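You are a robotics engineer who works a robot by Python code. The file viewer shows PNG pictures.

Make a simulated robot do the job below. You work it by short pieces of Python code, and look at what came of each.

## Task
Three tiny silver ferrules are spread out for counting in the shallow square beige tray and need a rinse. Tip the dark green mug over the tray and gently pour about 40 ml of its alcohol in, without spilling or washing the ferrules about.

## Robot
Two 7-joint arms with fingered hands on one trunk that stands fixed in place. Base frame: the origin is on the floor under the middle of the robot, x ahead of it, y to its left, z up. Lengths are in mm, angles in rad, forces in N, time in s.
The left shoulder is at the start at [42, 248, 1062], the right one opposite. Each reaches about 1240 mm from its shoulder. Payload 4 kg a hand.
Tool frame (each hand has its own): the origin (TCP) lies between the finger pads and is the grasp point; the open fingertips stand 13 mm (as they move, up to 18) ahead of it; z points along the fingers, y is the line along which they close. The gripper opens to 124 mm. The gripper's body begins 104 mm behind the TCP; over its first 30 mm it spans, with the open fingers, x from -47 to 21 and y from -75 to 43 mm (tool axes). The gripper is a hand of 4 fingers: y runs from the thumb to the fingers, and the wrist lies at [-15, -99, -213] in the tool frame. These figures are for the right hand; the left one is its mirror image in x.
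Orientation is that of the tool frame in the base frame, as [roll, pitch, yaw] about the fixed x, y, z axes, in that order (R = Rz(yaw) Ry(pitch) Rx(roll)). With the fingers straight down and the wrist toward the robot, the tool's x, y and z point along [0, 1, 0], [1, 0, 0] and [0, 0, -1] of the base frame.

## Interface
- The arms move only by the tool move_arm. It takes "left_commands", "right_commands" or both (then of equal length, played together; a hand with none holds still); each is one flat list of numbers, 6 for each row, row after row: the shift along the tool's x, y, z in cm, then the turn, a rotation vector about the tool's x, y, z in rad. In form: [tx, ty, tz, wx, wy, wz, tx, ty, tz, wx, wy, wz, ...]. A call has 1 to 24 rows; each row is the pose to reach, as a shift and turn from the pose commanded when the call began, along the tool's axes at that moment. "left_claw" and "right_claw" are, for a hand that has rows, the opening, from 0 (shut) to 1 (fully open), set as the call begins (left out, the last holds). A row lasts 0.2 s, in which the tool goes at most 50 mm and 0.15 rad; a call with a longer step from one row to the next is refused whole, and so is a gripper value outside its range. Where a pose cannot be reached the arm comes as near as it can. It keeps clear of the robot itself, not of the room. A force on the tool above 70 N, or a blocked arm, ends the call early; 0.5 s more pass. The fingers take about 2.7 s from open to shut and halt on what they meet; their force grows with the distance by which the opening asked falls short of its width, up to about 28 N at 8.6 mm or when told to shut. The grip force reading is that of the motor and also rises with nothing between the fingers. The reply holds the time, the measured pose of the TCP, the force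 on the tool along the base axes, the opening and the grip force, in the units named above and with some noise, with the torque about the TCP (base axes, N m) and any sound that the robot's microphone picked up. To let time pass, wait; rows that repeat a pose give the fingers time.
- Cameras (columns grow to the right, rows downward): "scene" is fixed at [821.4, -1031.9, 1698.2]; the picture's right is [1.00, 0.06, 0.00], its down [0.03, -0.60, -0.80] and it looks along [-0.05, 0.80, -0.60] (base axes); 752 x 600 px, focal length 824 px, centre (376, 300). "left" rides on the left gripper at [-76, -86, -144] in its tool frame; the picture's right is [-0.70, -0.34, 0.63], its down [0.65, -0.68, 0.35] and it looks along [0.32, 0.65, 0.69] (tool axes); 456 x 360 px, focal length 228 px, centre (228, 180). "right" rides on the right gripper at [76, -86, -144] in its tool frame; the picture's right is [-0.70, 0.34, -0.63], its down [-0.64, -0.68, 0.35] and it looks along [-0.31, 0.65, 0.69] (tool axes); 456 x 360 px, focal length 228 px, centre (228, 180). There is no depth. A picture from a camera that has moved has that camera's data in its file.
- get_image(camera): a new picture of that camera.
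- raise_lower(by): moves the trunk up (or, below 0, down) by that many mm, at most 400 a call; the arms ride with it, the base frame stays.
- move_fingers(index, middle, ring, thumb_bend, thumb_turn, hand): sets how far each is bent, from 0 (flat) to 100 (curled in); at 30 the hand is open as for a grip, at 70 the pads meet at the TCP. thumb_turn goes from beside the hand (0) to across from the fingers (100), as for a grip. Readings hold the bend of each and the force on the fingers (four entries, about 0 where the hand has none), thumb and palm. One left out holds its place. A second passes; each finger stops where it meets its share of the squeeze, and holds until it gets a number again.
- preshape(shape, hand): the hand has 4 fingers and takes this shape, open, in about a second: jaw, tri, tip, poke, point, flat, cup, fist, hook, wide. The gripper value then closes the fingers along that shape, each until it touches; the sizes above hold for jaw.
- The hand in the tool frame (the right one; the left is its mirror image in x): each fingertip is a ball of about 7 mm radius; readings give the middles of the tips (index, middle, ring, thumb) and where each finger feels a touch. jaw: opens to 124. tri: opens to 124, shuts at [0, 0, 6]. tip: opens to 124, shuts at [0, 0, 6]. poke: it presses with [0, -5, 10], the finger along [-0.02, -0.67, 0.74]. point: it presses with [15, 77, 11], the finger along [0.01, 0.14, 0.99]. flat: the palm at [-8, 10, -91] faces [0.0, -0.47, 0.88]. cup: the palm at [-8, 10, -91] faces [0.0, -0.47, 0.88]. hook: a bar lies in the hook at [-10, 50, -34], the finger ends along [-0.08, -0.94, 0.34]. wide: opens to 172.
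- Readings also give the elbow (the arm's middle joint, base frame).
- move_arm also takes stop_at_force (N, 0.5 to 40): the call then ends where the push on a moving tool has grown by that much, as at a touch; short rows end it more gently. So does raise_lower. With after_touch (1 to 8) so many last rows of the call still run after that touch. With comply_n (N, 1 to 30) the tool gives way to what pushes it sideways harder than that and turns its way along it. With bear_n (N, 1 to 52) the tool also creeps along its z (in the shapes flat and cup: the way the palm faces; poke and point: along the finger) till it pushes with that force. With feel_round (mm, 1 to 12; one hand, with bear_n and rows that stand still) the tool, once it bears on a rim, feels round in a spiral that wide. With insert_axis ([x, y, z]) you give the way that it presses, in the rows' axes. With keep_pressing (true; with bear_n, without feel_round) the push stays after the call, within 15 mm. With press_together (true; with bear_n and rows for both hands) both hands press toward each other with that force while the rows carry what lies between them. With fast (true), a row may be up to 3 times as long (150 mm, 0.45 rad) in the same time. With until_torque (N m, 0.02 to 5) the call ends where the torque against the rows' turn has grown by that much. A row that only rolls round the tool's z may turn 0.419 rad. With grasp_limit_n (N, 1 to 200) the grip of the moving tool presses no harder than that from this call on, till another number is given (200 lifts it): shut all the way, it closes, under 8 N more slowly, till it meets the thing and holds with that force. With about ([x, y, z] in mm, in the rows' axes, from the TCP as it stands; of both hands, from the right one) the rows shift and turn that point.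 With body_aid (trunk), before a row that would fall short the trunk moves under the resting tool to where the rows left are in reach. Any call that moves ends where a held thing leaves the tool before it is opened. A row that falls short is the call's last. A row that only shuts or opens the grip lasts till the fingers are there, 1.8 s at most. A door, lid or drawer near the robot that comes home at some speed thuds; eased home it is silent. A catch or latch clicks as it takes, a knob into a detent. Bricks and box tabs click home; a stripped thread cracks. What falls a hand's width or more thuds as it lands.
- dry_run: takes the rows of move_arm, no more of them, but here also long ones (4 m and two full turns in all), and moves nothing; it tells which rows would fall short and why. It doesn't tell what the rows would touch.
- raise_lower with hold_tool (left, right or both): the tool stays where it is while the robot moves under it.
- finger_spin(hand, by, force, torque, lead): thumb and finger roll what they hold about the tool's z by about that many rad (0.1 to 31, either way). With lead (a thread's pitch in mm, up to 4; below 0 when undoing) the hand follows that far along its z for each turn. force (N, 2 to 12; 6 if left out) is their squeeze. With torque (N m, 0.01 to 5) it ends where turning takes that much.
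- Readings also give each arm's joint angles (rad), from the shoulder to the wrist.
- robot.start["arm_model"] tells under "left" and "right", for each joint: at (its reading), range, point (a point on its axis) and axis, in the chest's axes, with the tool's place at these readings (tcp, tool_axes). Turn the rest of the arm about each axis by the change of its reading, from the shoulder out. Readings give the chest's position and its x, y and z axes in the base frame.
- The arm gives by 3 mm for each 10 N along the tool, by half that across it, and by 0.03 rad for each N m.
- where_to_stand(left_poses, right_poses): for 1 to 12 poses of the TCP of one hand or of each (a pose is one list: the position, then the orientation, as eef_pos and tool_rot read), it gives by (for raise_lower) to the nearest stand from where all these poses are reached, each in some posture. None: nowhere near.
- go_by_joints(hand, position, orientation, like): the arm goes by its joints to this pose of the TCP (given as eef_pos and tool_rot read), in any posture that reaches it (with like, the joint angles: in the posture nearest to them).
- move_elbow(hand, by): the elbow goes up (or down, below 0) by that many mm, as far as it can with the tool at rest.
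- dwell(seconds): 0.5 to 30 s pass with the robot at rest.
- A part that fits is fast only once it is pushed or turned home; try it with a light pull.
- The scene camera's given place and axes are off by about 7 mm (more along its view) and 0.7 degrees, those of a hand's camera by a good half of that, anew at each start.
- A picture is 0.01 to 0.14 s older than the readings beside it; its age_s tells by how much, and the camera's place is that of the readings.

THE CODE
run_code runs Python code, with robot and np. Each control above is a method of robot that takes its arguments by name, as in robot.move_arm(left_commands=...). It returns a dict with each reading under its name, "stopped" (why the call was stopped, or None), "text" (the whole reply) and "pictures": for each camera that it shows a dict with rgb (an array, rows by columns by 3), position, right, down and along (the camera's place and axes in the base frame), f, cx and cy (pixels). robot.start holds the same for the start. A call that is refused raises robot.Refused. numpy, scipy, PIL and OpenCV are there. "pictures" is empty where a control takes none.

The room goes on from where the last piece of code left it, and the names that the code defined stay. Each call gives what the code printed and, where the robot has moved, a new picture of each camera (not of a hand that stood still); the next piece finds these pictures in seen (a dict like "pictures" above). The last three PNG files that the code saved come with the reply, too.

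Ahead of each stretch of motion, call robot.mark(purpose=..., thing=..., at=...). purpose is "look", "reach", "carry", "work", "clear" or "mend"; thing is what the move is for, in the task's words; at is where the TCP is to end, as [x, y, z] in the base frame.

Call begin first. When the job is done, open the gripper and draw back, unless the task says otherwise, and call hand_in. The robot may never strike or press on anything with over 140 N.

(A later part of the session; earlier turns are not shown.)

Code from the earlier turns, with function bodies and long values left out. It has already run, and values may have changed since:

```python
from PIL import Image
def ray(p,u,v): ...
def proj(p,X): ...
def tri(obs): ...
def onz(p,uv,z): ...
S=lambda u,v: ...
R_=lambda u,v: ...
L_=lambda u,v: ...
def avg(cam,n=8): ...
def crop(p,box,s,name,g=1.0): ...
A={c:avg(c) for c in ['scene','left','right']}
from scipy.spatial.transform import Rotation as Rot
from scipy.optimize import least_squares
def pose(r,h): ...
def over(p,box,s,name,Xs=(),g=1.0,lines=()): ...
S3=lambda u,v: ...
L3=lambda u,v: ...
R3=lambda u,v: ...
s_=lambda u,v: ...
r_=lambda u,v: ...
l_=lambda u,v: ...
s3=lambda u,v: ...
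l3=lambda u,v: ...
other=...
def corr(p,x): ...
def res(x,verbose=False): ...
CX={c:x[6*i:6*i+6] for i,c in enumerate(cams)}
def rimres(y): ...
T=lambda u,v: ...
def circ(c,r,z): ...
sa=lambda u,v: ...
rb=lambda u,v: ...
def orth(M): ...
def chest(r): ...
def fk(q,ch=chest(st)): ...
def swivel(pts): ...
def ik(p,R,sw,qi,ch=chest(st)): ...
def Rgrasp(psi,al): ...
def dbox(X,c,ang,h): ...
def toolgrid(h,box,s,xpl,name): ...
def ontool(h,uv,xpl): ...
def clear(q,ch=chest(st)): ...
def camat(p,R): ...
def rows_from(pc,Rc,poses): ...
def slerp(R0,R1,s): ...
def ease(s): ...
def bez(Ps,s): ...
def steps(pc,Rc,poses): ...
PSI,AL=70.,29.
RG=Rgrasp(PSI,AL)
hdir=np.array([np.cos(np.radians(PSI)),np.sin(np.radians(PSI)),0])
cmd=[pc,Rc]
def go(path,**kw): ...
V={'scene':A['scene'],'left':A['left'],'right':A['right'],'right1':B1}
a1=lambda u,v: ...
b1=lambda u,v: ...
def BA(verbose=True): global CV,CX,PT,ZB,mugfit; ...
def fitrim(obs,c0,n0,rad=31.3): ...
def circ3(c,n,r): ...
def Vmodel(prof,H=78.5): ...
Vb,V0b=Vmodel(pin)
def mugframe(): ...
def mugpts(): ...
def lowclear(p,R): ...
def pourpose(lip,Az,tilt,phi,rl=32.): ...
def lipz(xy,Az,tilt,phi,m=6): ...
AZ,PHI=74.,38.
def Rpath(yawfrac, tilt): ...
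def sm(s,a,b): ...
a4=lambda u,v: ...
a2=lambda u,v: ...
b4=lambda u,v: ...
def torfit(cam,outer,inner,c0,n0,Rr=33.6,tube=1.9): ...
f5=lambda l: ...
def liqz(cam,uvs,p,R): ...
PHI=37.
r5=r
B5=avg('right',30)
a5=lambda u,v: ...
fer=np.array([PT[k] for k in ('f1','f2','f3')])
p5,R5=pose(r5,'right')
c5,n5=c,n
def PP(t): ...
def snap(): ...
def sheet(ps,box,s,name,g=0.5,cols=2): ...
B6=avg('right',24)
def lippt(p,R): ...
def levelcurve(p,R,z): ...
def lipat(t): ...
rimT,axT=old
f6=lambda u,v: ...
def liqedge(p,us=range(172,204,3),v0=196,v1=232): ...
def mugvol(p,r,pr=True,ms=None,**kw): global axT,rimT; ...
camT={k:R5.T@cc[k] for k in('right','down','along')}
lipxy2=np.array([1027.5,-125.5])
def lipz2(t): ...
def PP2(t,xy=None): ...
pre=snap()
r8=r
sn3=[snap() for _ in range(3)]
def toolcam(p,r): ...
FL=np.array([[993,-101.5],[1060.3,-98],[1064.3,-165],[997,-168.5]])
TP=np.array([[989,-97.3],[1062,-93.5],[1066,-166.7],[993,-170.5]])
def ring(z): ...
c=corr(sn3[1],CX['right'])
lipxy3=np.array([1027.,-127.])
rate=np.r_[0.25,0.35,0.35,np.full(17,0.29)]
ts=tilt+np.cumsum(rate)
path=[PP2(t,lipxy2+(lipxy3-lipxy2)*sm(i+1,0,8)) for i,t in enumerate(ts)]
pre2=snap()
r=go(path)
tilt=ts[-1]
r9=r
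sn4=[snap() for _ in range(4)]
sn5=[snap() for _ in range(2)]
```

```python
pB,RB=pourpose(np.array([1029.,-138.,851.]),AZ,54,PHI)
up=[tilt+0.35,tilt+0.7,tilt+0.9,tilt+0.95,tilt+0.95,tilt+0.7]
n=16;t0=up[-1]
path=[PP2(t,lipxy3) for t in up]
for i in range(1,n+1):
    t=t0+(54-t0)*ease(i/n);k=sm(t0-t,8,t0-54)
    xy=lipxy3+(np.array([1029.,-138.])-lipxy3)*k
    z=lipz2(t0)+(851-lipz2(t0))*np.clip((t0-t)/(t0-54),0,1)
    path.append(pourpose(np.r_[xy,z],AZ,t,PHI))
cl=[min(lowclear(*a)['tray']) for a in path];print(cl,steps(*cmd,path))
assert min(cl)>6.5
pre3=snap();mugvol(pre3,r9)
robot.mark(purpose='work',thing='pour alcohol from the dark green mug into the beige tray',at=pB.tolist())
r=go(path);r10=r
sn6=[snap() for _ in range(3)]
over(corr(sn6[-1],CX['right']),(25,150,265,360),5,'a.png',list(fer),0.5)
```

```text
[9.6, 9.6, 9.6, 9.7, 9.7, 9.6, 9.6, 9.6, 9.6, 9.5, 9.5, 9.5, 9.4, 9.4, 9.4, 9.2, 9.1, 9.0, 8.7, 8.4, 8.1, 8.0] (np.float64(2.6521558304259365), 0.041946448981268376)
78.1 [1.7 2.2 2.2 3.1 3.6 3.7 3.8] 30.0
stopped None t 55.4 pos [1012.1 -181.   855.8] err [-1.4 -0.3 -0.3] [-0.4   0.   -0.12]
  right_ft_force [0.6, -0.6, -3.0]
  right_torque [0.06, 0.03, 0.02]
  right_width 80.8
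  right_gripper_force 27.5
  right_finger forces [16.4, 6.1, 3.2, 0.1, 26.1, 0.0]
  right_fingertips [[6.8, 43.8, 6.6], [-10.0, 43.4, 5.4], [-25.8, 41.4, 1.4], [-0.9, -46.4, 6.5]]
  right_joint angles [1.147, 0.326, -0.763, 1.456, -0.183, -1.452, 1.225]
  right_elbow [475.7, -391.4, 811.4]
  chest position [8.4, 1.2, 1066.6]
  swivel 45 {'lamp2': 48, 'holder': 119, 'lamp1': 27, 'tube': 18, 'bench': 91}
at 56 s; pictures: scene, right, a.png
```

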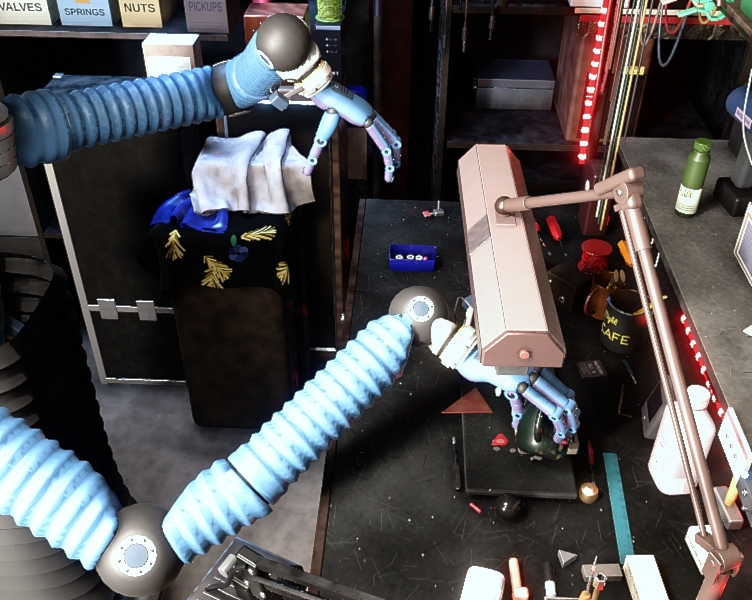

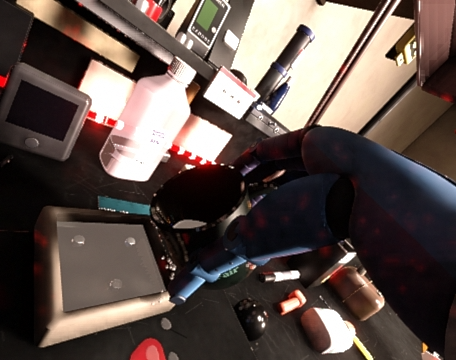

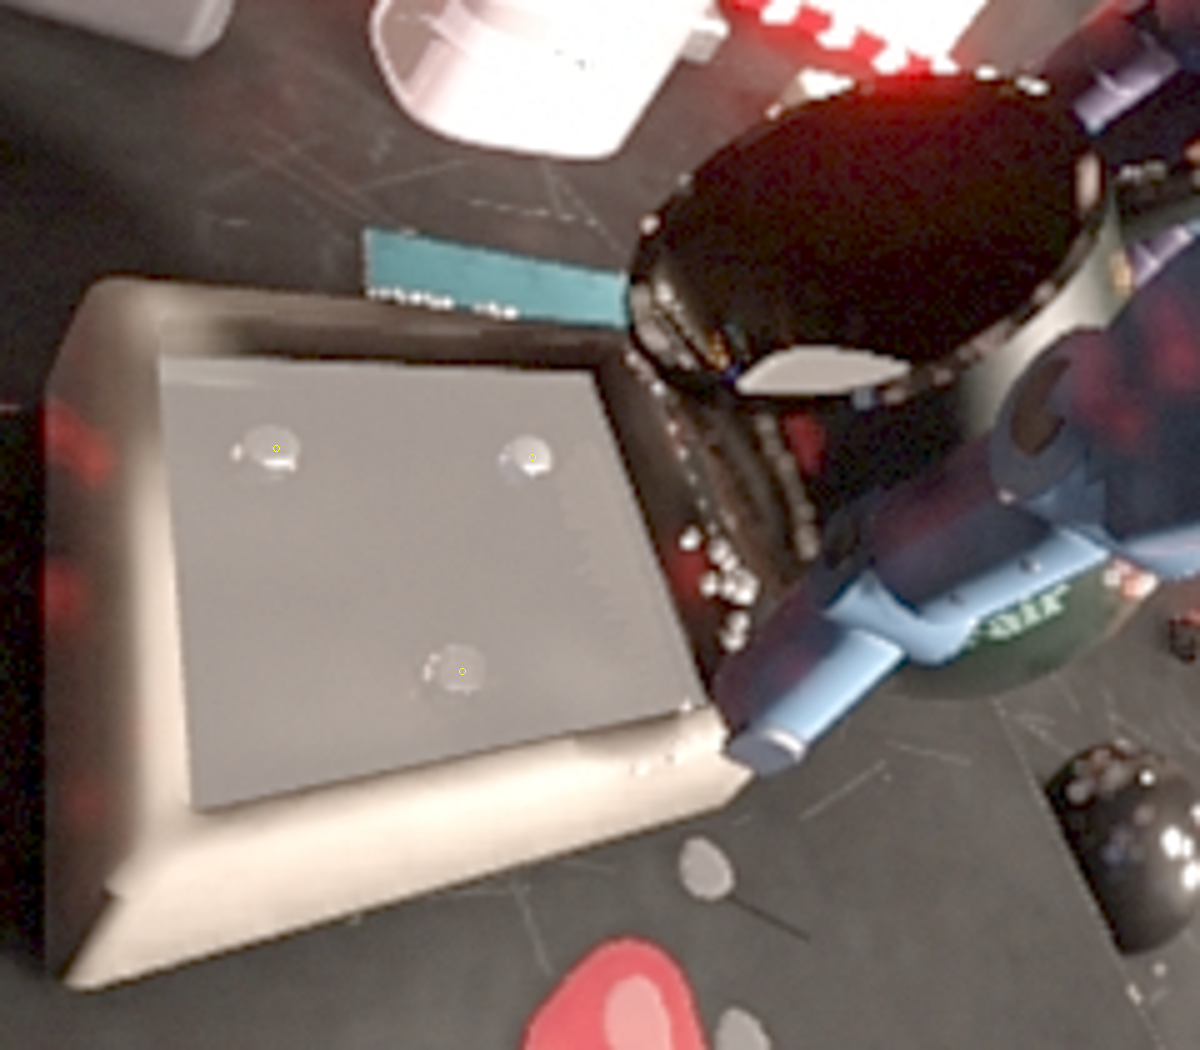

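```python
B10=avg('right',24);C10=corr(B10,CX['right'])
crop(B10,(25,195,195,360),8,'a.png',0.5)
crop(B10,(140,150,270,260),10,'b.png',0.42)
mugvol(B10,r10,us=range(182,202,2),v0=212,v1=228)
mugvol(B5,r5,us=range(182,204,2))
L10=avg('left',10);crop(L10,(300,0,456,110),8,'c.png',0.5)
```

```text
53.5 [-16.3 -16.  -16.2 -16.3 -16.4 -16.7 -16.7 -16.5 -16.3 -16.8] 34.5
53.0 [-8.6 -8.2 -7.9 -7.5 -7.6 -7.2 -7.7 -7.3 -7.1 -7.  -7.2] 68.6
at 56 s; pictures: a.png, b.png, c.png
```

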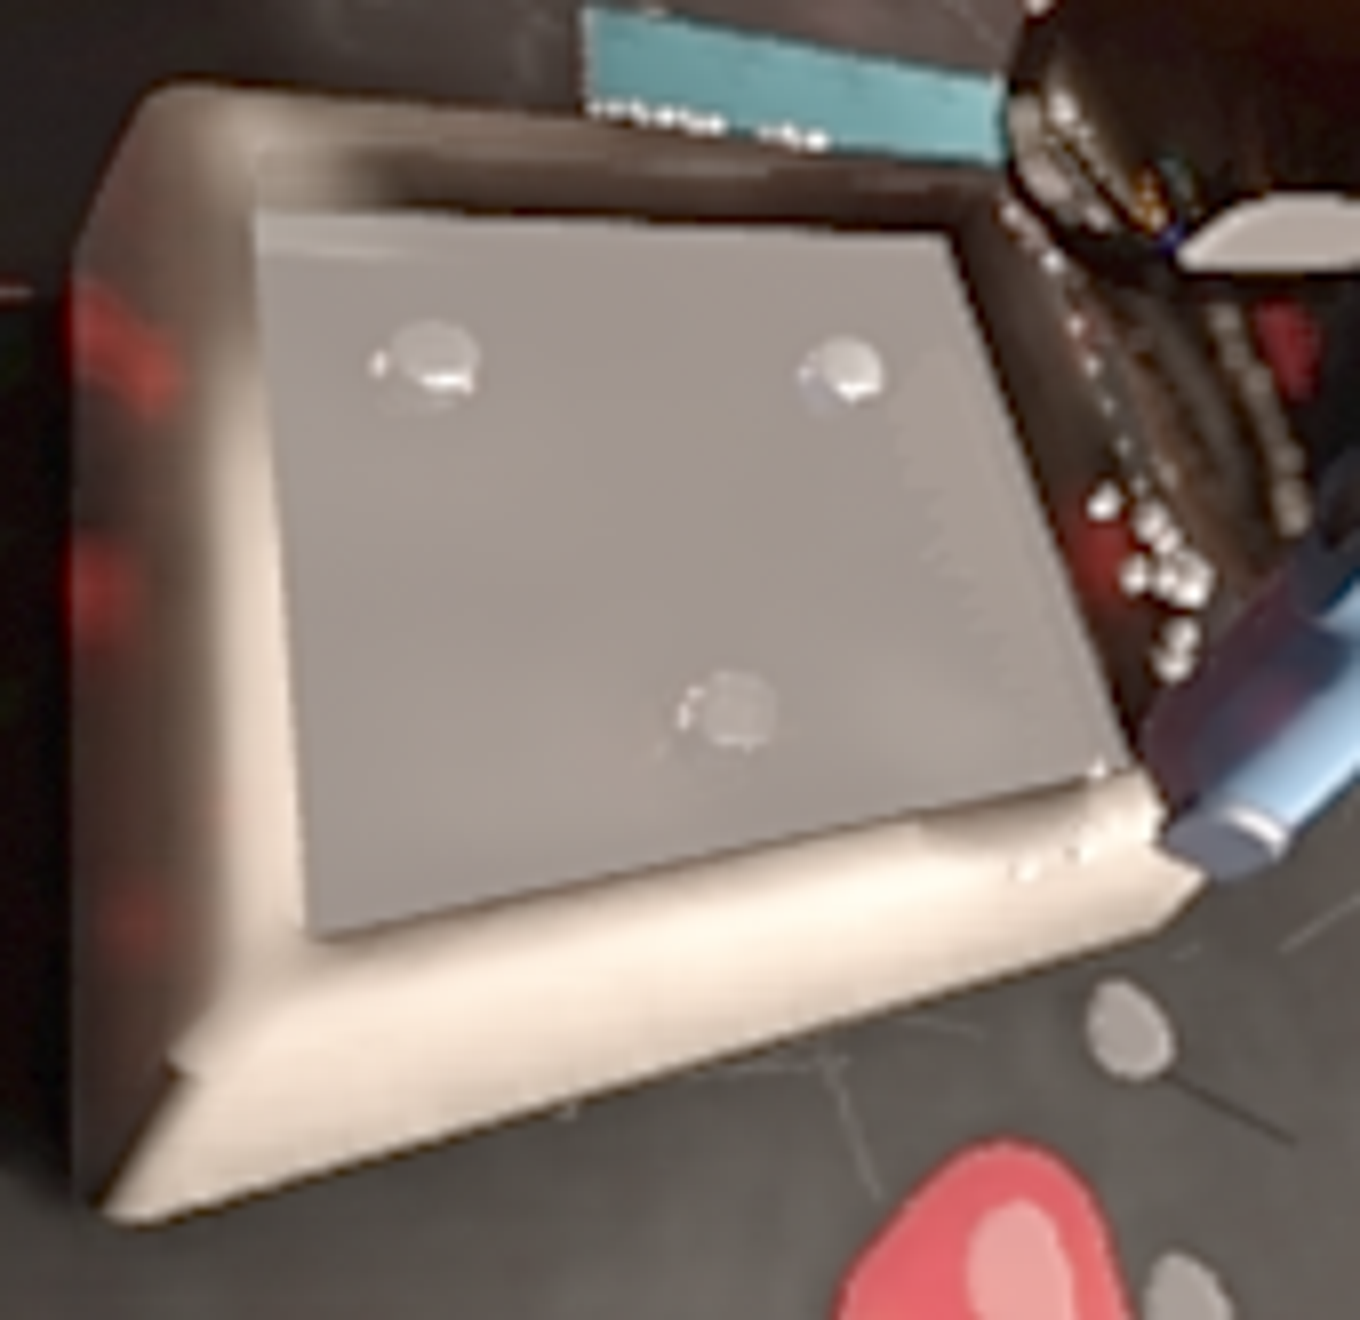

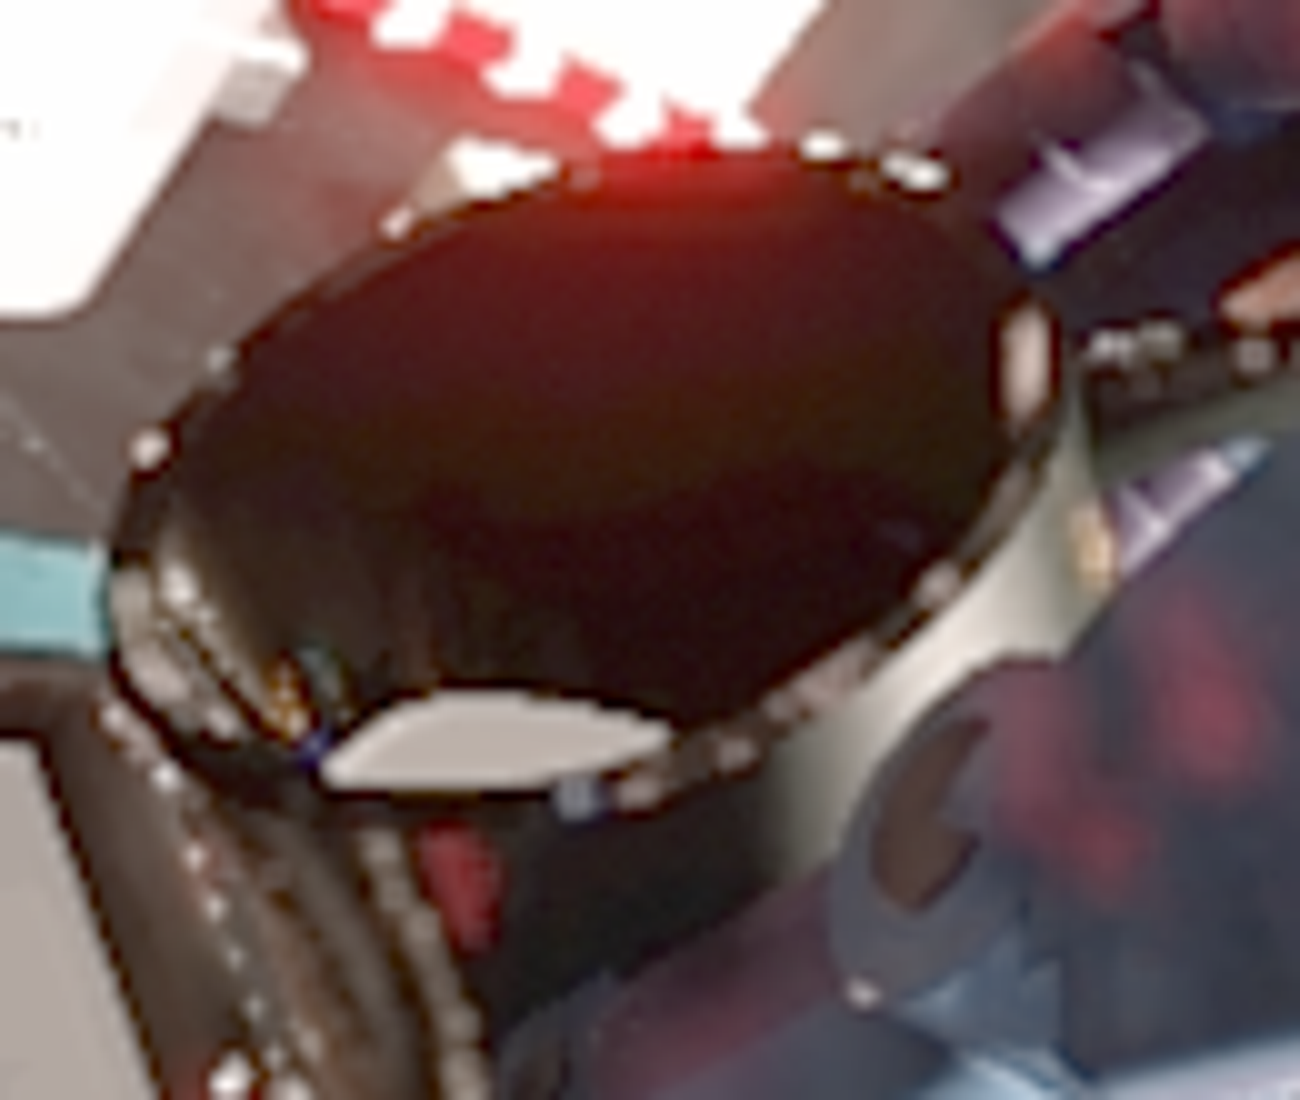

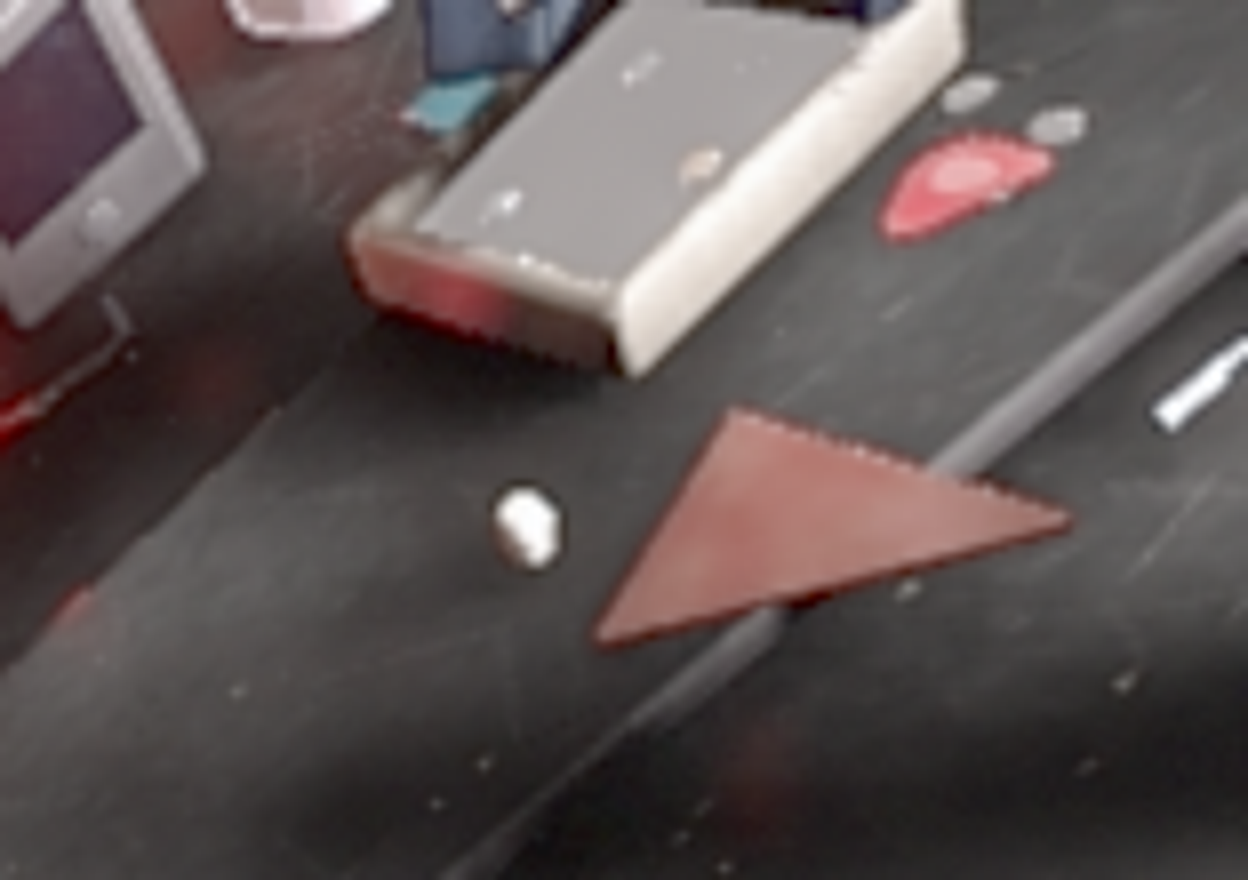

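```python
V['right10']=B10;V['right6']=B6
a10=lambda u,v:('right10',(25+u/8,195+v/8));l8=lambda u,v:('left',(300+u/8,v/8))
other['f1'].append(a10(435,355));other['f2'].append(a10(846,369));other['f3'].append(a10(733,708));other['ob-+'].append(a10(112,1224));other['notch'].append(a10(174,1068))
other['ruler']=[a5(577,18),a10(584,5),a4(618,62),l8(403,118)]
a6=lambda u,v:('right6',(25+u/6,170+v/6))
V.pop('right6')
BA(False)
sc=lambda u,v:('scene',T(u,v))
dry={'+x':[a5(247,295),a5(400,297),a5(903,295),a4(230,352),a4(450,322),a4(680,288),a4(900,260),sc(632,250),sc(660,380),sc(690,512),l8(455,228),l8(550,125),l8(645,25)],
 '-y':[a5(903,295),a5(965,490),a5(1063,778),a4(925,258),a4(1010,445),a4(1088,618),l8(645,25),l8(830,58)],
 '+y':[sc(205,252),sc(420,251),sc(632,250)]}
wet={'+x':[a10(256,208),a10(500,216),a10(750,229),a10(946,236),l8(415,232),l8(520,110),l8(615,5)],'-y':[a10(946,236),a10(1040,497),a10(1135,765),l8(700,2),l8(860,35)]}
corner={(1,-1):[a5(940,247),a5(970,207),a4(945,205),a4(957,160)],(1,1):[sc(640,210),sc(648,175)]}
def segd(cam,uv,Xa,Xb):
    a,b=proj(cam,np.array([Xa,Xb]));d=(b-a)/np.linalg.norm(b-a);e=np.array(uv)-a;return e[0]*d[1]-e[1]*d[0]
def trayres(y,slope=None):
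    cx,cy,yaw,a0,sl,zf,h=y
    if slope is not None: sl=slope
    Rz=Rot.from_euler('z',yaw).as_matrix();Pt=lambda sx,sy,hh:np.array([cx,cy,zf])+Rz@[sx*(a0+sl*hh),sy*(a0+sl*hh),hh]
    E={'+x':((1,1),(1,-1)),'-y':((1,-1),(-1,-1)),'+y':((1,1),(-1,1))};out=[]
    for dd,hh in ((dry,0),(wet,h)):
        for k,l in dd.items():
            out+=[segd(CV[c],uv,Pt(*E[k][0],hh),Pt(*E[k][1],hh)) for c,uv in l]
    for k,l in corner.items(): out+=[segd(CV[c],uv,Pt(*k,0),Pt(*k,14)) for c,uv in l]
    return np.r_[out,(zf-789)/3]
for slope in (None,0,0.1,0.2):
    s=least_squares(trayres,[1028,-131,0.05,35,0.1,789,8],args=(slope,),loss='soft_l1',f_scale=.5);y=s.x;sl=y[4] if slope is None else slope
    print(slope,y.round(2),'rms',np.sqrt(np.mean(s.fun**2)).round(2),'V',round((2*y[3]+sl*y[6])**2*y[6]/1000-0.7,1))
# mug: refit the rim in this picture, then the level
p10,R10=pose(r10,'right')
outer10=[(107,620),(120,540),(230,365),(310,295),(400,235),(480,200),(560,170),(780,147),(130,710),(210,785),(340,825),(900,645),(990,548),(1055,430)]
inner10=[(330,783),(400,792),(480,792),(580,777),(660,748),(162,610),(195,695),(1003,350),(995,460),(915,578)]
c,n,e=torfit(toolcam(B10,r10),[b4(*a) for a in outer10],[b4(*a) for a in inner10],p10+R10@rimT,R10@axT);m10=(R10.T@(c-p10),R10.T@n);print(m10,e)
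m5=(R5.T@(c5-p5),R5.T@n5);print(m5)
mugvol(B10,r10,ms=m10,us=range(182,202,2),v0=212,v1=228);mugvol(B5,r5,ms=m5,us=range(182,204,2))
```

```text
{'scene': array([-7.6268e+00, -7.7990e-01, -2.1546e+00,  2.6000e-03,  7.4000e-03,
        4.0000e-04]), 'left': array([-2.1880e-01, -9.4110e-01,  6.3571e+00, -3.7000e-03, -1.0000e-04,
       -3.7000e-03]), 'right': array([ 2.4516e+00,  8.2610e-01, -1.3972e+00, -4.7000e-03,  6.1000e-03,
        1.7000e-03])}
bench 759.7729749752558 mug [ 777.7 -119.6  838.8   31.5  787.1   34.7] [1.1 1.1 0.9 1.  0.1 1.6 1.1]
{'triA': [872.2, -97.2, 784.8], 'triB': [929.0, -35.7, 786.6], 'triC': [953.8, -92.9, 786.5], 'file': [742.3, 61.7, 761.2], 'f1': [1047.4, -110.5, 794.4], 'f2': [1047.4, -150.7, 794.3], 'f3': [1008.6, -132.6, 794.1], 'red': [920.2, -262.6, 762.8], 'sd': [892.4, -137.0, 765.9], 'lampTL': [916.7, 212.3, 1097.3], 'lampSL': [889.9, 210.4, 1066.9], 'lampTR': [966.7, 215.7, 1096.4], 'fl++': [1059.6, -97.3, 789.9], 'fl+-': [1065.2, -164.9, 788.1], 'ob-+': [982.3, -92.0, 784.0], 'notch': [983.0, -90.1, 803.2], 'ruler': [1135.9, -143.7, 764.5]}
None [ 1.02797e+03 -1.31470e+02  5.00000e-02  3.51500e+01  2.30000e-01
  7.87770e+02  8.09000e+00] rms 0.47 V 41.5
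0 [ 1.02804e+03 -1.31530e+02  5.00000e-02  3.59100e+01  1.78100e+01
  7.86790e+02  1.03200e+01] rms 0.52 V 52.6
0.1 [ 1.02801e+03 -1.31500e+02  5.00000e-02  3.55600e+01  3.38000e+01
  7.87230e+02  9.24000e+00] rms 0.48 V 47.3
0.2 [ 1.02798e+03 -1.31480e+02  5.00000e-02  3.52400e+01 -1.34700e+01
  7.87650e+02  8.36000e+00] rms 0.47 V 42.8
(array([ 28.87137857,   7.66609787, -13.91681372]), array([ 0.84465536,  0.05178496, -0.53279982])) [ 0.2  0.  -0.2 -0.1  0.1 -0.1  0.1 -0.   0.1 -0.5 -1.2 -1.3 -1.   0.1
  0.2  0.1  0.2  0.4  0.2  0.2 -0.1  0.1  0.5  0.2]
(array([ 29.07020905,   6.42779869, -13.75932375]), array([ 0.84955619,  0.03194776, -0.52652979]))
51.6 [-18.8 -18.5 -18.8 -19.  -18.9 -19.1 -19.2 -19.  -18.8 -19.3] 32.2
52.1 [-9.7 -9.3 -9.  -8.6 -8.7 -8.3 -8.8 -8.5 -8.3 -8.1 -8.2] 67.1
at 56 s; pictures: none, as the robot has not moved
```

```python
rimT=np.array([29.0,6.5,-14.5]);axT=np.array([0.853,0.042,-0.520]);axT/=np.linalg.norm(axT)
def Rmug(psi,tilt):
    a=np.radians(psi+PHI);d=np.array([np.cos(a),np.sin(a),0])
    return Rot.from_rotvec(np.cross([0,0,1],d)*np.radians(tilt)).as_matrix()@Rot.from_euler('z',psi,degrees=True).as_matrix()@mugframe().T
RD=Rmug(PSI,0);botT=rimT-78.5*axT
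pD=np.array([777.7,-119.6,760.3])-RD@botT;print(pD,np.degrees(Rot.from_matrix(RD@RG.T).as_rotvec()))
pc,Rc=cmd;t_now=np.degrees(np.arccos((Rc@axT)[2]));dR=Rmug(AZ-PHI,t_now).T@Rc;print(t_now,np.degrees(Rot.from_matrix(dR).magnitude()))
n=24;path=[]
for i in range(1,n+1):
    s=i/n
    Rm=Rmug(AZ-PHI+(PSI-AZ+PHI)*sm(s,0.15,0.82),t_now*(1-sm(s,0.04,0.78)))@slerp(dR,np.eye(3),sm(s,0,0.6))
    path.append((bez([pc,pc+[-55,-8,22],np.array([850,-170,876]),pD+[0,0,80],pD+[0,0,8]],ease(s)),Rm))
print(steps(pc,Rc,path))
q=np.array(r10['right_joint angles'])
for p,R in path:
    q,e=ik(p,R,np.radians(44),q);lc=lowclear(p,R);k=min(lc,key=lambda k:min(lc[k]));print(p.round(0),round(np.degrees(np.arccos(min(1,(R@axT)[2])))),k,lc[k],clear(q))
```

```text
[ 771.9665694  -120.54059121  806.24630495] [-3.02845612 -1.49136812  1.41668058]
52.280706355495425 0.5535805308171551
(np.float64(20.58003263419838), 0.09315084642107609)
[1012. -181.  857.] 52 tray (7.7, 10.8) {'lamp2': 51, 'holder': 123, 'lamp1': 29, 'tube': 23, 'bench': 86}
[1009. -181.  858.] 52 tray (8.8, 12.6) {'lamp2': 50, 'holder': 122, 'lamp1': 29, 'tube': 23, 'bench': 87}
[1004. -182.  860.] 50 tray (10.0, 16.5) {'lamp2': 49, 'holder': 120, 'lamp1': 30, 'tube': 21, 'bench': 89}
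[ 996. -182.  862.] 48 tray (11.4, 22.9) {'lamp2': 48, 'holder': 119, 'lamp1': 33, 'tube': 20, 'bench': 92}
[ 985. -182.  864.] 45 tray (12.6, 32.0) {'lamp2': 45, 'holder': 116, 'lamp1': 36, 'tube': 20, 'bench': 97}
[ 973. -182.  867.] 42 tray (14.6, 44.0) {'lamp2': 44, 'holder': 112, 'lamp1': 37, 'tube': 21, 'bench': 101}
[ 958. -180.  869.] 38 tray (19.7, 58.8) {'lamp2': 41, 'holder': 110, 'lamp1': 39, 'tube': 22, 'bench': 107}
[ 941. -178.  871.] 34 tray (28.6, 72.8) {'lamp2': 41, 'holder': 108, 'lamp1': 43, 'tube': 28, 'bench': 115}
[ 922. -175.  873.] 30 board (33.4, 57.1) {'lamp2': 42, 'holder': 106, 'lamp1': 47, 'tube': 39, 'bench': 122}
[ 902. -171.  874.] 25 board (34.7, 67.3) {'lamp2': 42, 'holder': 106, 'lamp1': 55, 'tube': 52, 'bench': 130}
[ 883. -166.  874.] 21 board (36.9, 72.8) {'lamp2': 44, 'holder': 107, 'lamp1': 67, 'tube': 67, 'bench': 138}
[ 863. -160.  874.] 17 board (41.7, 70.7) {'lamp2': 47, 'holder': 108, 'lamp1': 80, 'tube': 83, 'bench': 144}
[ 844. -154.  873.] 13 board (48.9, 71.4) {'lamp2': 49, 'holder': 110, 'lamp1': 93, 'tube': 98, 'bench': 139}
[ 827. -147.  870.] 9 tri (50.4, 96.7) {'lamp2': 51, 'holder': 111, 'lamp1': 107, 'tube': 113, 'bench': 131}
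[ 812. -141.  867.] 6 tri (51.0, 88.5) {'lamp2': 52, 'holder': 114, 'lamp1': 120, 'tube': 126, 'bench': 123}
[ 800. -135.  862.] 3 tri (53.1, 81.9) {'lamp2': 54, 'holder': 115, 'lamp1': 132, 'tube': 138, 'bench': 114}
[ 790. -130.  856.] 1 bench (48.1, 65.3) {'lamp2': 54, 'holder': 116, 'lamp1': 143, 'tube': 148, 'bench': 105}
[ 783. -127.  849.] 0 bench (41.5, 57.5) {'lamp2': 55, 'holder': 119, 'lamp1': 153, 'tube': 157, 'bench': 96}
[ 778. -124.  841.] 0 bench (33.9, 49.6) {'lamp2': 57, 'holder': 122, 'lamp1': 161, 'tube': 165, 'bench': 88}
[ 774. -122.  833.] 0 bench (26.1, 41.8) {'lamp2': 60, 'holder': 125, 'lamp1': 169, 'tube': 173, 'bench': 80}
[ 773. -121.  826.] 0 bench (18.8, 34.5) {'lamp2': 63, 'holder': 128, 'lamp1': 176, 'tube': 179, 'bench': 72}
[ 772. -121.  820.] 0 bench (12.8, 28.5) {'lamp2': 64, 'holder': 130, 'lamp1': 181, 'tube': 184, 'bench': 66}
[ 772. -121.  816.] 0 bench (8.7, 24.5) {'lamp2': 64, 'holder': 131, 'lamp1': 185, 'tube': 187, 'bench': 62}
[ 772. -121.  814.] 0 bench (7.3, 23.0) {'lamp2': 64, 'holder': 131, 'lamp1': 186, 'tube': 188, 'bench': 61}
at 56 s; pictures: none, as the robot has not moved
```

```python
robot.mark(purpose='carry',thing='dark green mug',at=pD.tolist())
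r=go(path);r11=r
if r['stopped'] is None:
    r=go([(pD+[0,0,z],RD) for z in (6,4,2.5,1,-0.5,-2,-3.5,-5)],stop_at_force=3.0);r12=r
    print(r['text'][:200])
```

```text
stopped None t 60.6 pos [ 770.9 -121.8  811.3] err [-1.1 -1.3 -2.9] [-0.11 -0.    0.12]
  right_ft_force [-0.2, 0.1, -2.6]
  right_torque [0.01, 0.04, 0.06]
  right_width 80.7
  right_gripper_force 28.1
  right_finger forces [16.6, 6.6, 2.5, 0.0, 24.9, 0.0]
  right_fingertips [[6.8, 43.8, 6.6], [-8.4, 43.2, 6.2], [-25.8, 41.4, 1.4], [-0.2, -44.7, 7.8]]
  right_joint angles [0.593, 0.534, -0.37, 2.039, 0.62, -0.997, 1.325]
  right_elbow [265.8, -501.3, 668.6]
  chest position [7.1, -0.2, 1065.3]
  swivel 37 {'lamp2': 73, 'holder': 141, 'lamp1': 187, 'tube': 189, 'bench': 64}
stopped stopped in row 5 (right hand): the force on the tool changed by as much as was asked; the commanded pose now lies on the row's line, as far along as the tool got t 62.2 pos [ 771.6 -120.9  806.2] err [-0.4 -0.4  5. ] [-0.14 -0.12  0.15]
  right_ft_force [0.4, 0.4, -0.1]
  right_torque [-0.03, -0.05, 0.0]
  right_width 80.7
  right_gripper_force 28.4
  right_finger forces [16.4, 6.7, 3.0, 0.0, 24.7, 0.0]
  right_fingertips [[7.5, 43.4, 6.1], [-8.4, 43.2, 6.2], [-25.8, 41.4, 1.4], [-0.2, -44.7, 7.8]]
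  right_joint angles [0.585, 0.534, -0.37, 2.037, 0.614, -0.99, 1.319]
  right_elbow [261.9, -497.5, 664.8]
  chest position [7.0, -0.2, 1065.3]
  swivel 37 {'lamp2': 74, 'holder': 143, 'lamp1': 191, 'tube': 193, 'bench': 59}
t: 62.2
left_eef_pos: [704.9, 207.2, 1043.5]
left_tool_rot: [-3.138, -0.001, 1.571]
left_ft_force: [-0.1, 0.7, 0.8]
left_torque: [0.01, -0.01, -0.01]
left_width: 123.7
left_gripper_force: 0.1
left_sha
at 62 s; pictures: scene, right
```

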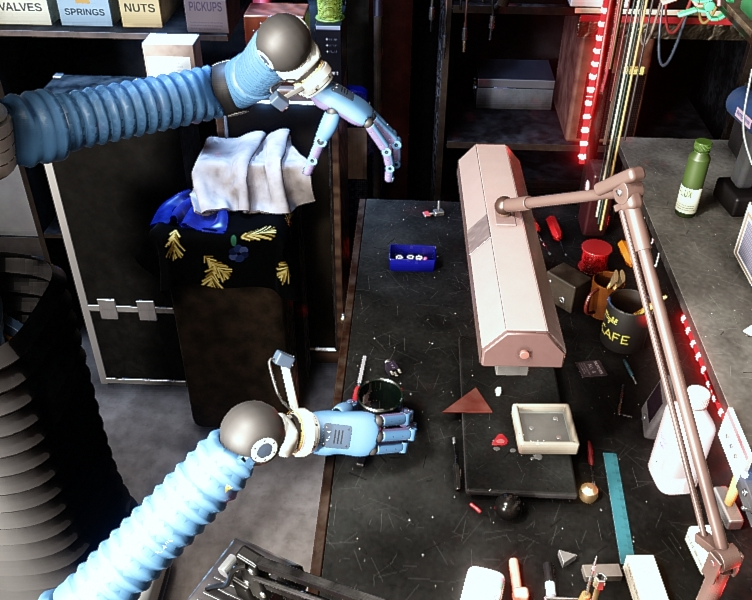

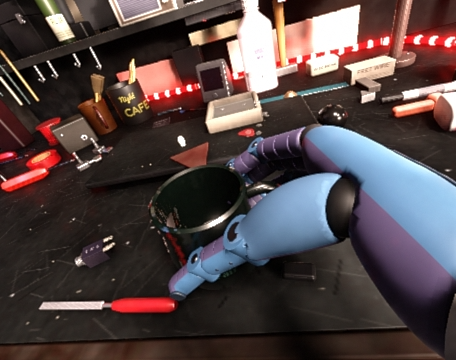

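```python
S12=avg('scene',16)
crop(S12,(500,390,600,470),10,'a.png',0.9)
crop(S12,(470,400,600,490),9,'b.png',0.6)
crop(A['scene'],(470,400,600,490),9,'c.png',0.6)
```

```text
at 62 s; pictures: a.png, b.png, c.png
```

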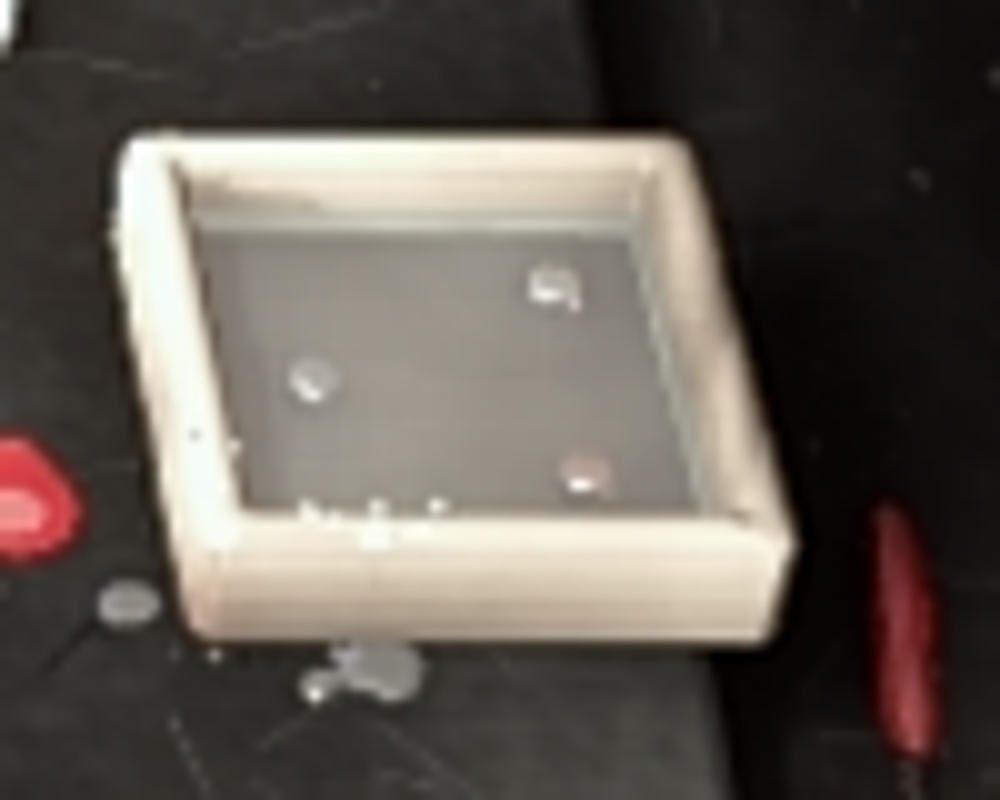

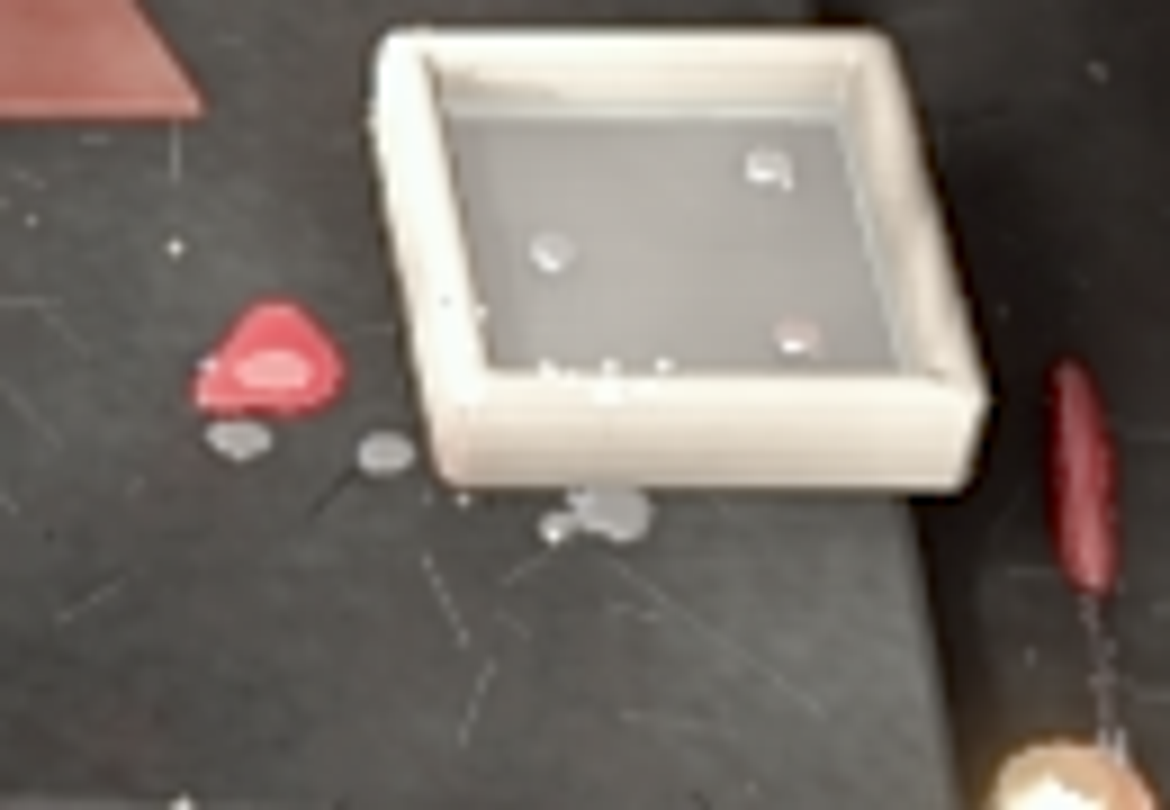

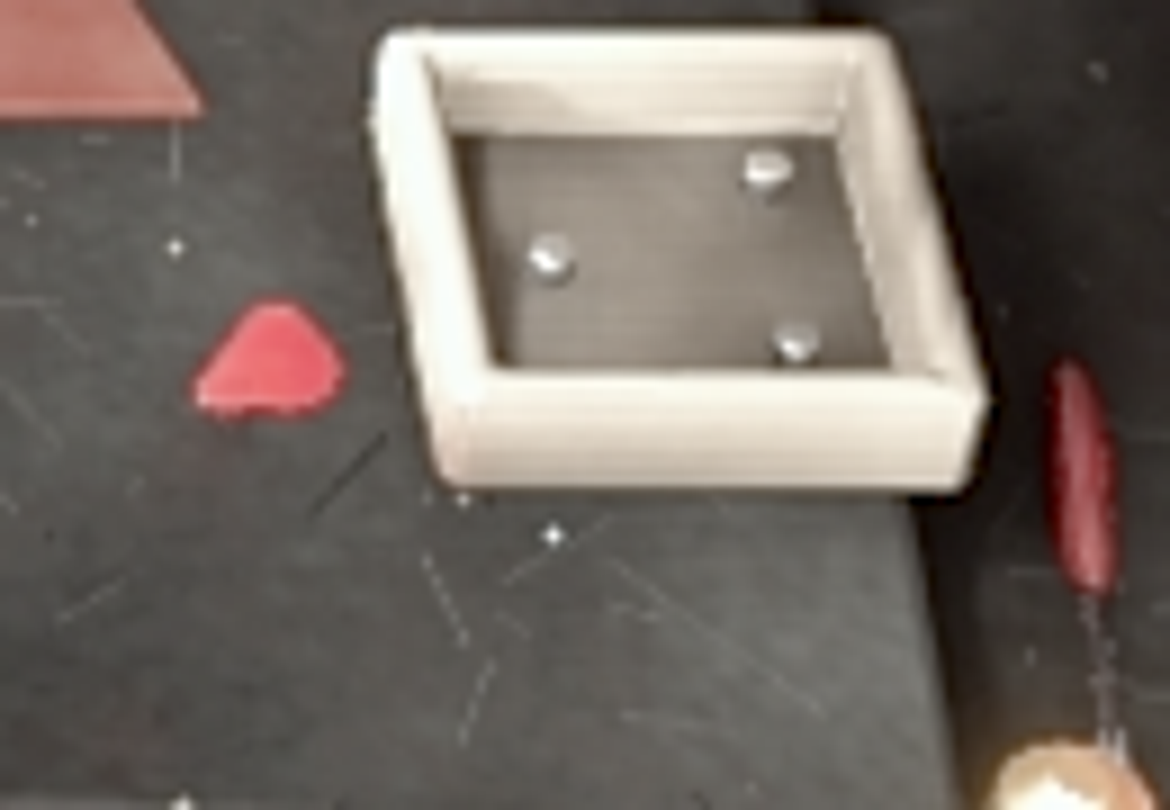

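```python
wet['+y']=[sc(250,210),sc(420,209),sc(600,208)];wet['+x']+=[sc(640,215),sc(708,500)]
for slope in (None,0.1,0.2,0.3):
    s=least_squares(trayres,[1028,-131,0.05,35,0.1,789,8],args=(slope,),loss='soft_l1',f_scale=.5);y=s.x;sl=y[4] if slope is None else slope
    print(slope,[round(float(v),2) for v in y],'rms',np.sqrt(np.mean(s.fun**2)).round(2),'V',round((2*y[3]+sl*y[6])**2*y[6]/1000-0.7,1))
```

```text
None [1028.18, -131.76, 0.05, 34.7, 0.2, 788.08, 8.24] rms 0.46 V 40.9
0.1 [1028.23, -131.78, 0.05, 35.05, 13.04, 787.6, 9.11] rms 0.47 V 45.3
0.2 [1028.18, -131.76, 0.05, 34.69, 2.77, 788.09, 8.22] rms 0.46 V 40.8
0.3 [1028.15, -131.75, 0.05, 34.41, -7.79, 788.46, 7.49] rms 0.47 V 37.1
at 62 s; pictures: none, as the robot has not moved
```

```python
cmd[0]=pose(r12,'right')[0];cmd[1]=RD
pc=cmd[0].copy();pF=pc+np.array([-70,-45,135.])
n=12;path=[(bez([pc,pc-18*hdir+[0,0,75],pF],ease(i/n)),RD) for i in range(1,n+1)]
q=np.array(r12['right_joint angles'])
for p,R in path[2::3]:
    q,e=ik(p,R,np.radians(42),q);print(p.round(0),clear(q))
robot.mark(purpose='clear',thing='dark green mug',at=pF.tolist())
r=go([(pc,RD)],right_claw=0.95)
if r['right_width']>105 and max(r['right_finger forces'])<1:
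    r=go(path)
S13=avg('scene',8)
a=over(A['scene'],(335,350,600,530),3,None,[],0.6);b=over(S13,(335,350,600,530),3,None,[],0.6)
im=Image.new('RGB',(795,1080));im.paste(a,(0,0));im.paste(b,(0,540));im.save('a.png')
```

```text
[ 768. -126.  829.] {'lamp2': 64, 'holder': 128, 'lamp1': 176, 'tube': 180, 'bench': 76}
[ 751. -141.  877.] {'lamp2': 62, 'holder': 123, 'lamp1': 155, 'tube': 166, 'bench': 124}
[ 720. -157.  922.] {'lamp2': 82, 'holder': 128, 'lamp1': 160, 'tube': 179, 'bench': 169}
[ 702. -166.  941.] {'lamp2': 97, 'holder': 133, 'lamp1': 172, 'tube': 194, 'bench': 188}
stopped None t 64.0 pos [ 771.5 -120.9  806.5] err [-0.1  0.   0.3] [-0.18 -0.05  0.19]
  right_ft_force [-0.8, -0.3, 1.5]
  right_torque [-0.04, -0.01, -0.01]
  right_width 118.9
  right_gripper_force 0.2
  right_finger forces [0.1, 0.0, 0.0, 0.1, 0.0, 0.0]
  right_fingertips [[8.2, 65.9, 5.1], [-8.9, 65.3, 5.0], [-27.1, 65.8, 0.5], [-0.1, -67.2, 2.0]]
  right_joint angles [0.585, 0.532, -0.37, 2.037, 0.616, -0.99, 1.321]
  right_elbow [261.9, -497.5, 664.8]
  chest position [6.9, -0.2, 1065.3]
  swivel 37 {'lamp2': 74, 'holder': 143, 'lamp1': 191, 'tube': 193, 'bench': 59}
stopped None t 67.0 pos [ 700.4 -165.9  940.5] err [-1.2  0.  -0.7] [-0.13 -0.06  0.08]
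  right_ft_force [0.0, -0.3, 0.1]
  right_torque [0.0, 0.01, 0.02]
  right_width 118.8
  right_gripper_force 0.0
  right_finger forces [0.1, 0.1, 0.0, 0.0, 0.1, 0.0]
  right_fingertips [[8.2, 65.9, 5.1], [-9.0, 64.8, 3.9], [-27.1, 65.8, 0.5], [0.8, -65.5, 2.0]]
  right_joint angles [0.668, 0.646, -0.248, 2.244, 0.768, -1.218, 1.429]
  right_elbow [278.7, -553.9, 714.7]
  chest position [6.9, -0.6, 1065.0]
  swivel 39 {'lamp2': 102, 'holder': 138, 'lamp1': 176, 'tube': 199, 'bench': 193}
at 67 s; pictures: scene, right, a.png
```

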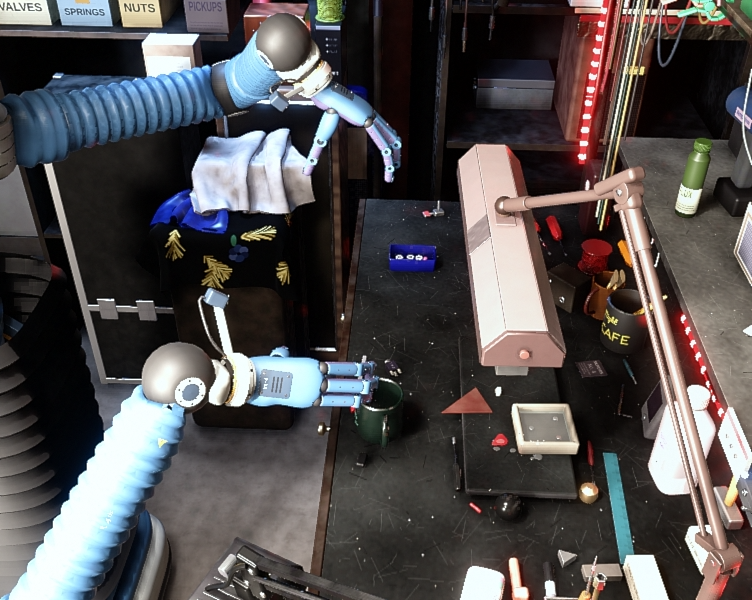

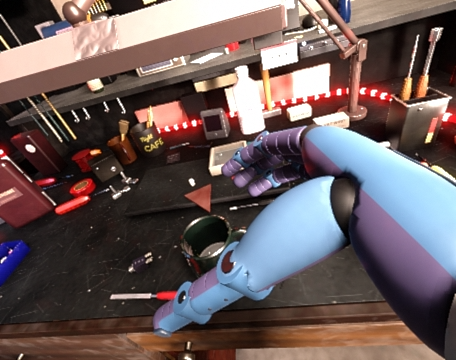

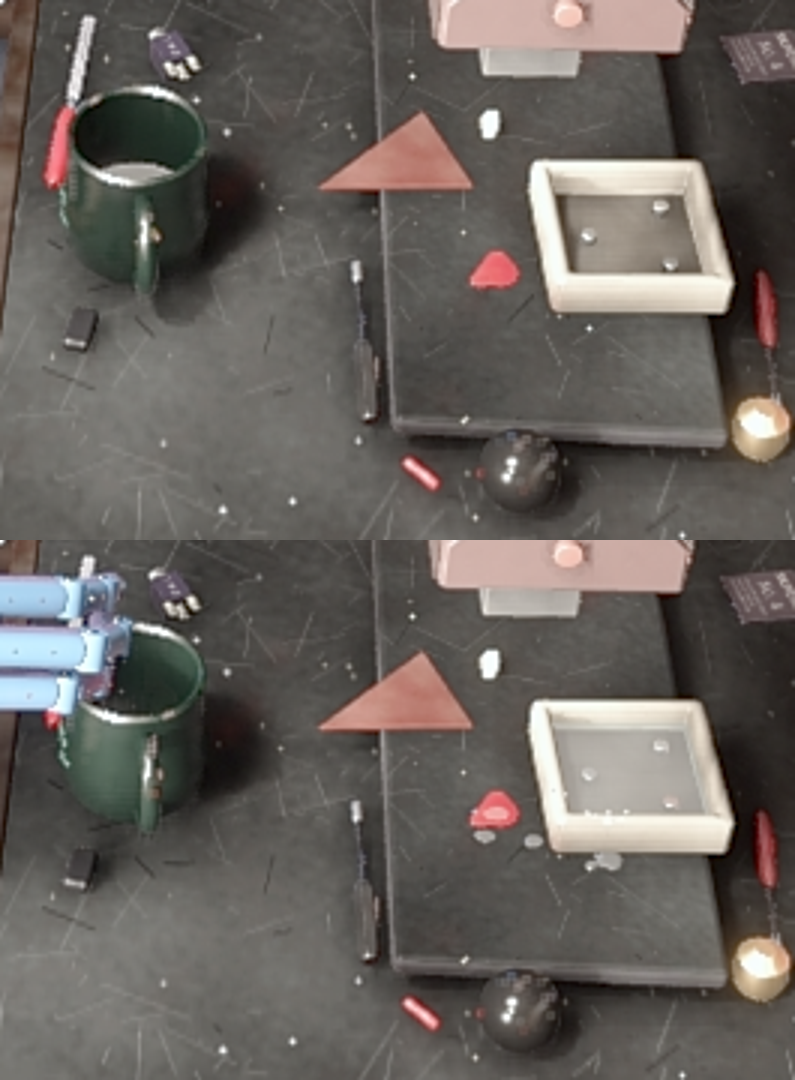

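Request:
hand_in()

```text
Handed in.
```

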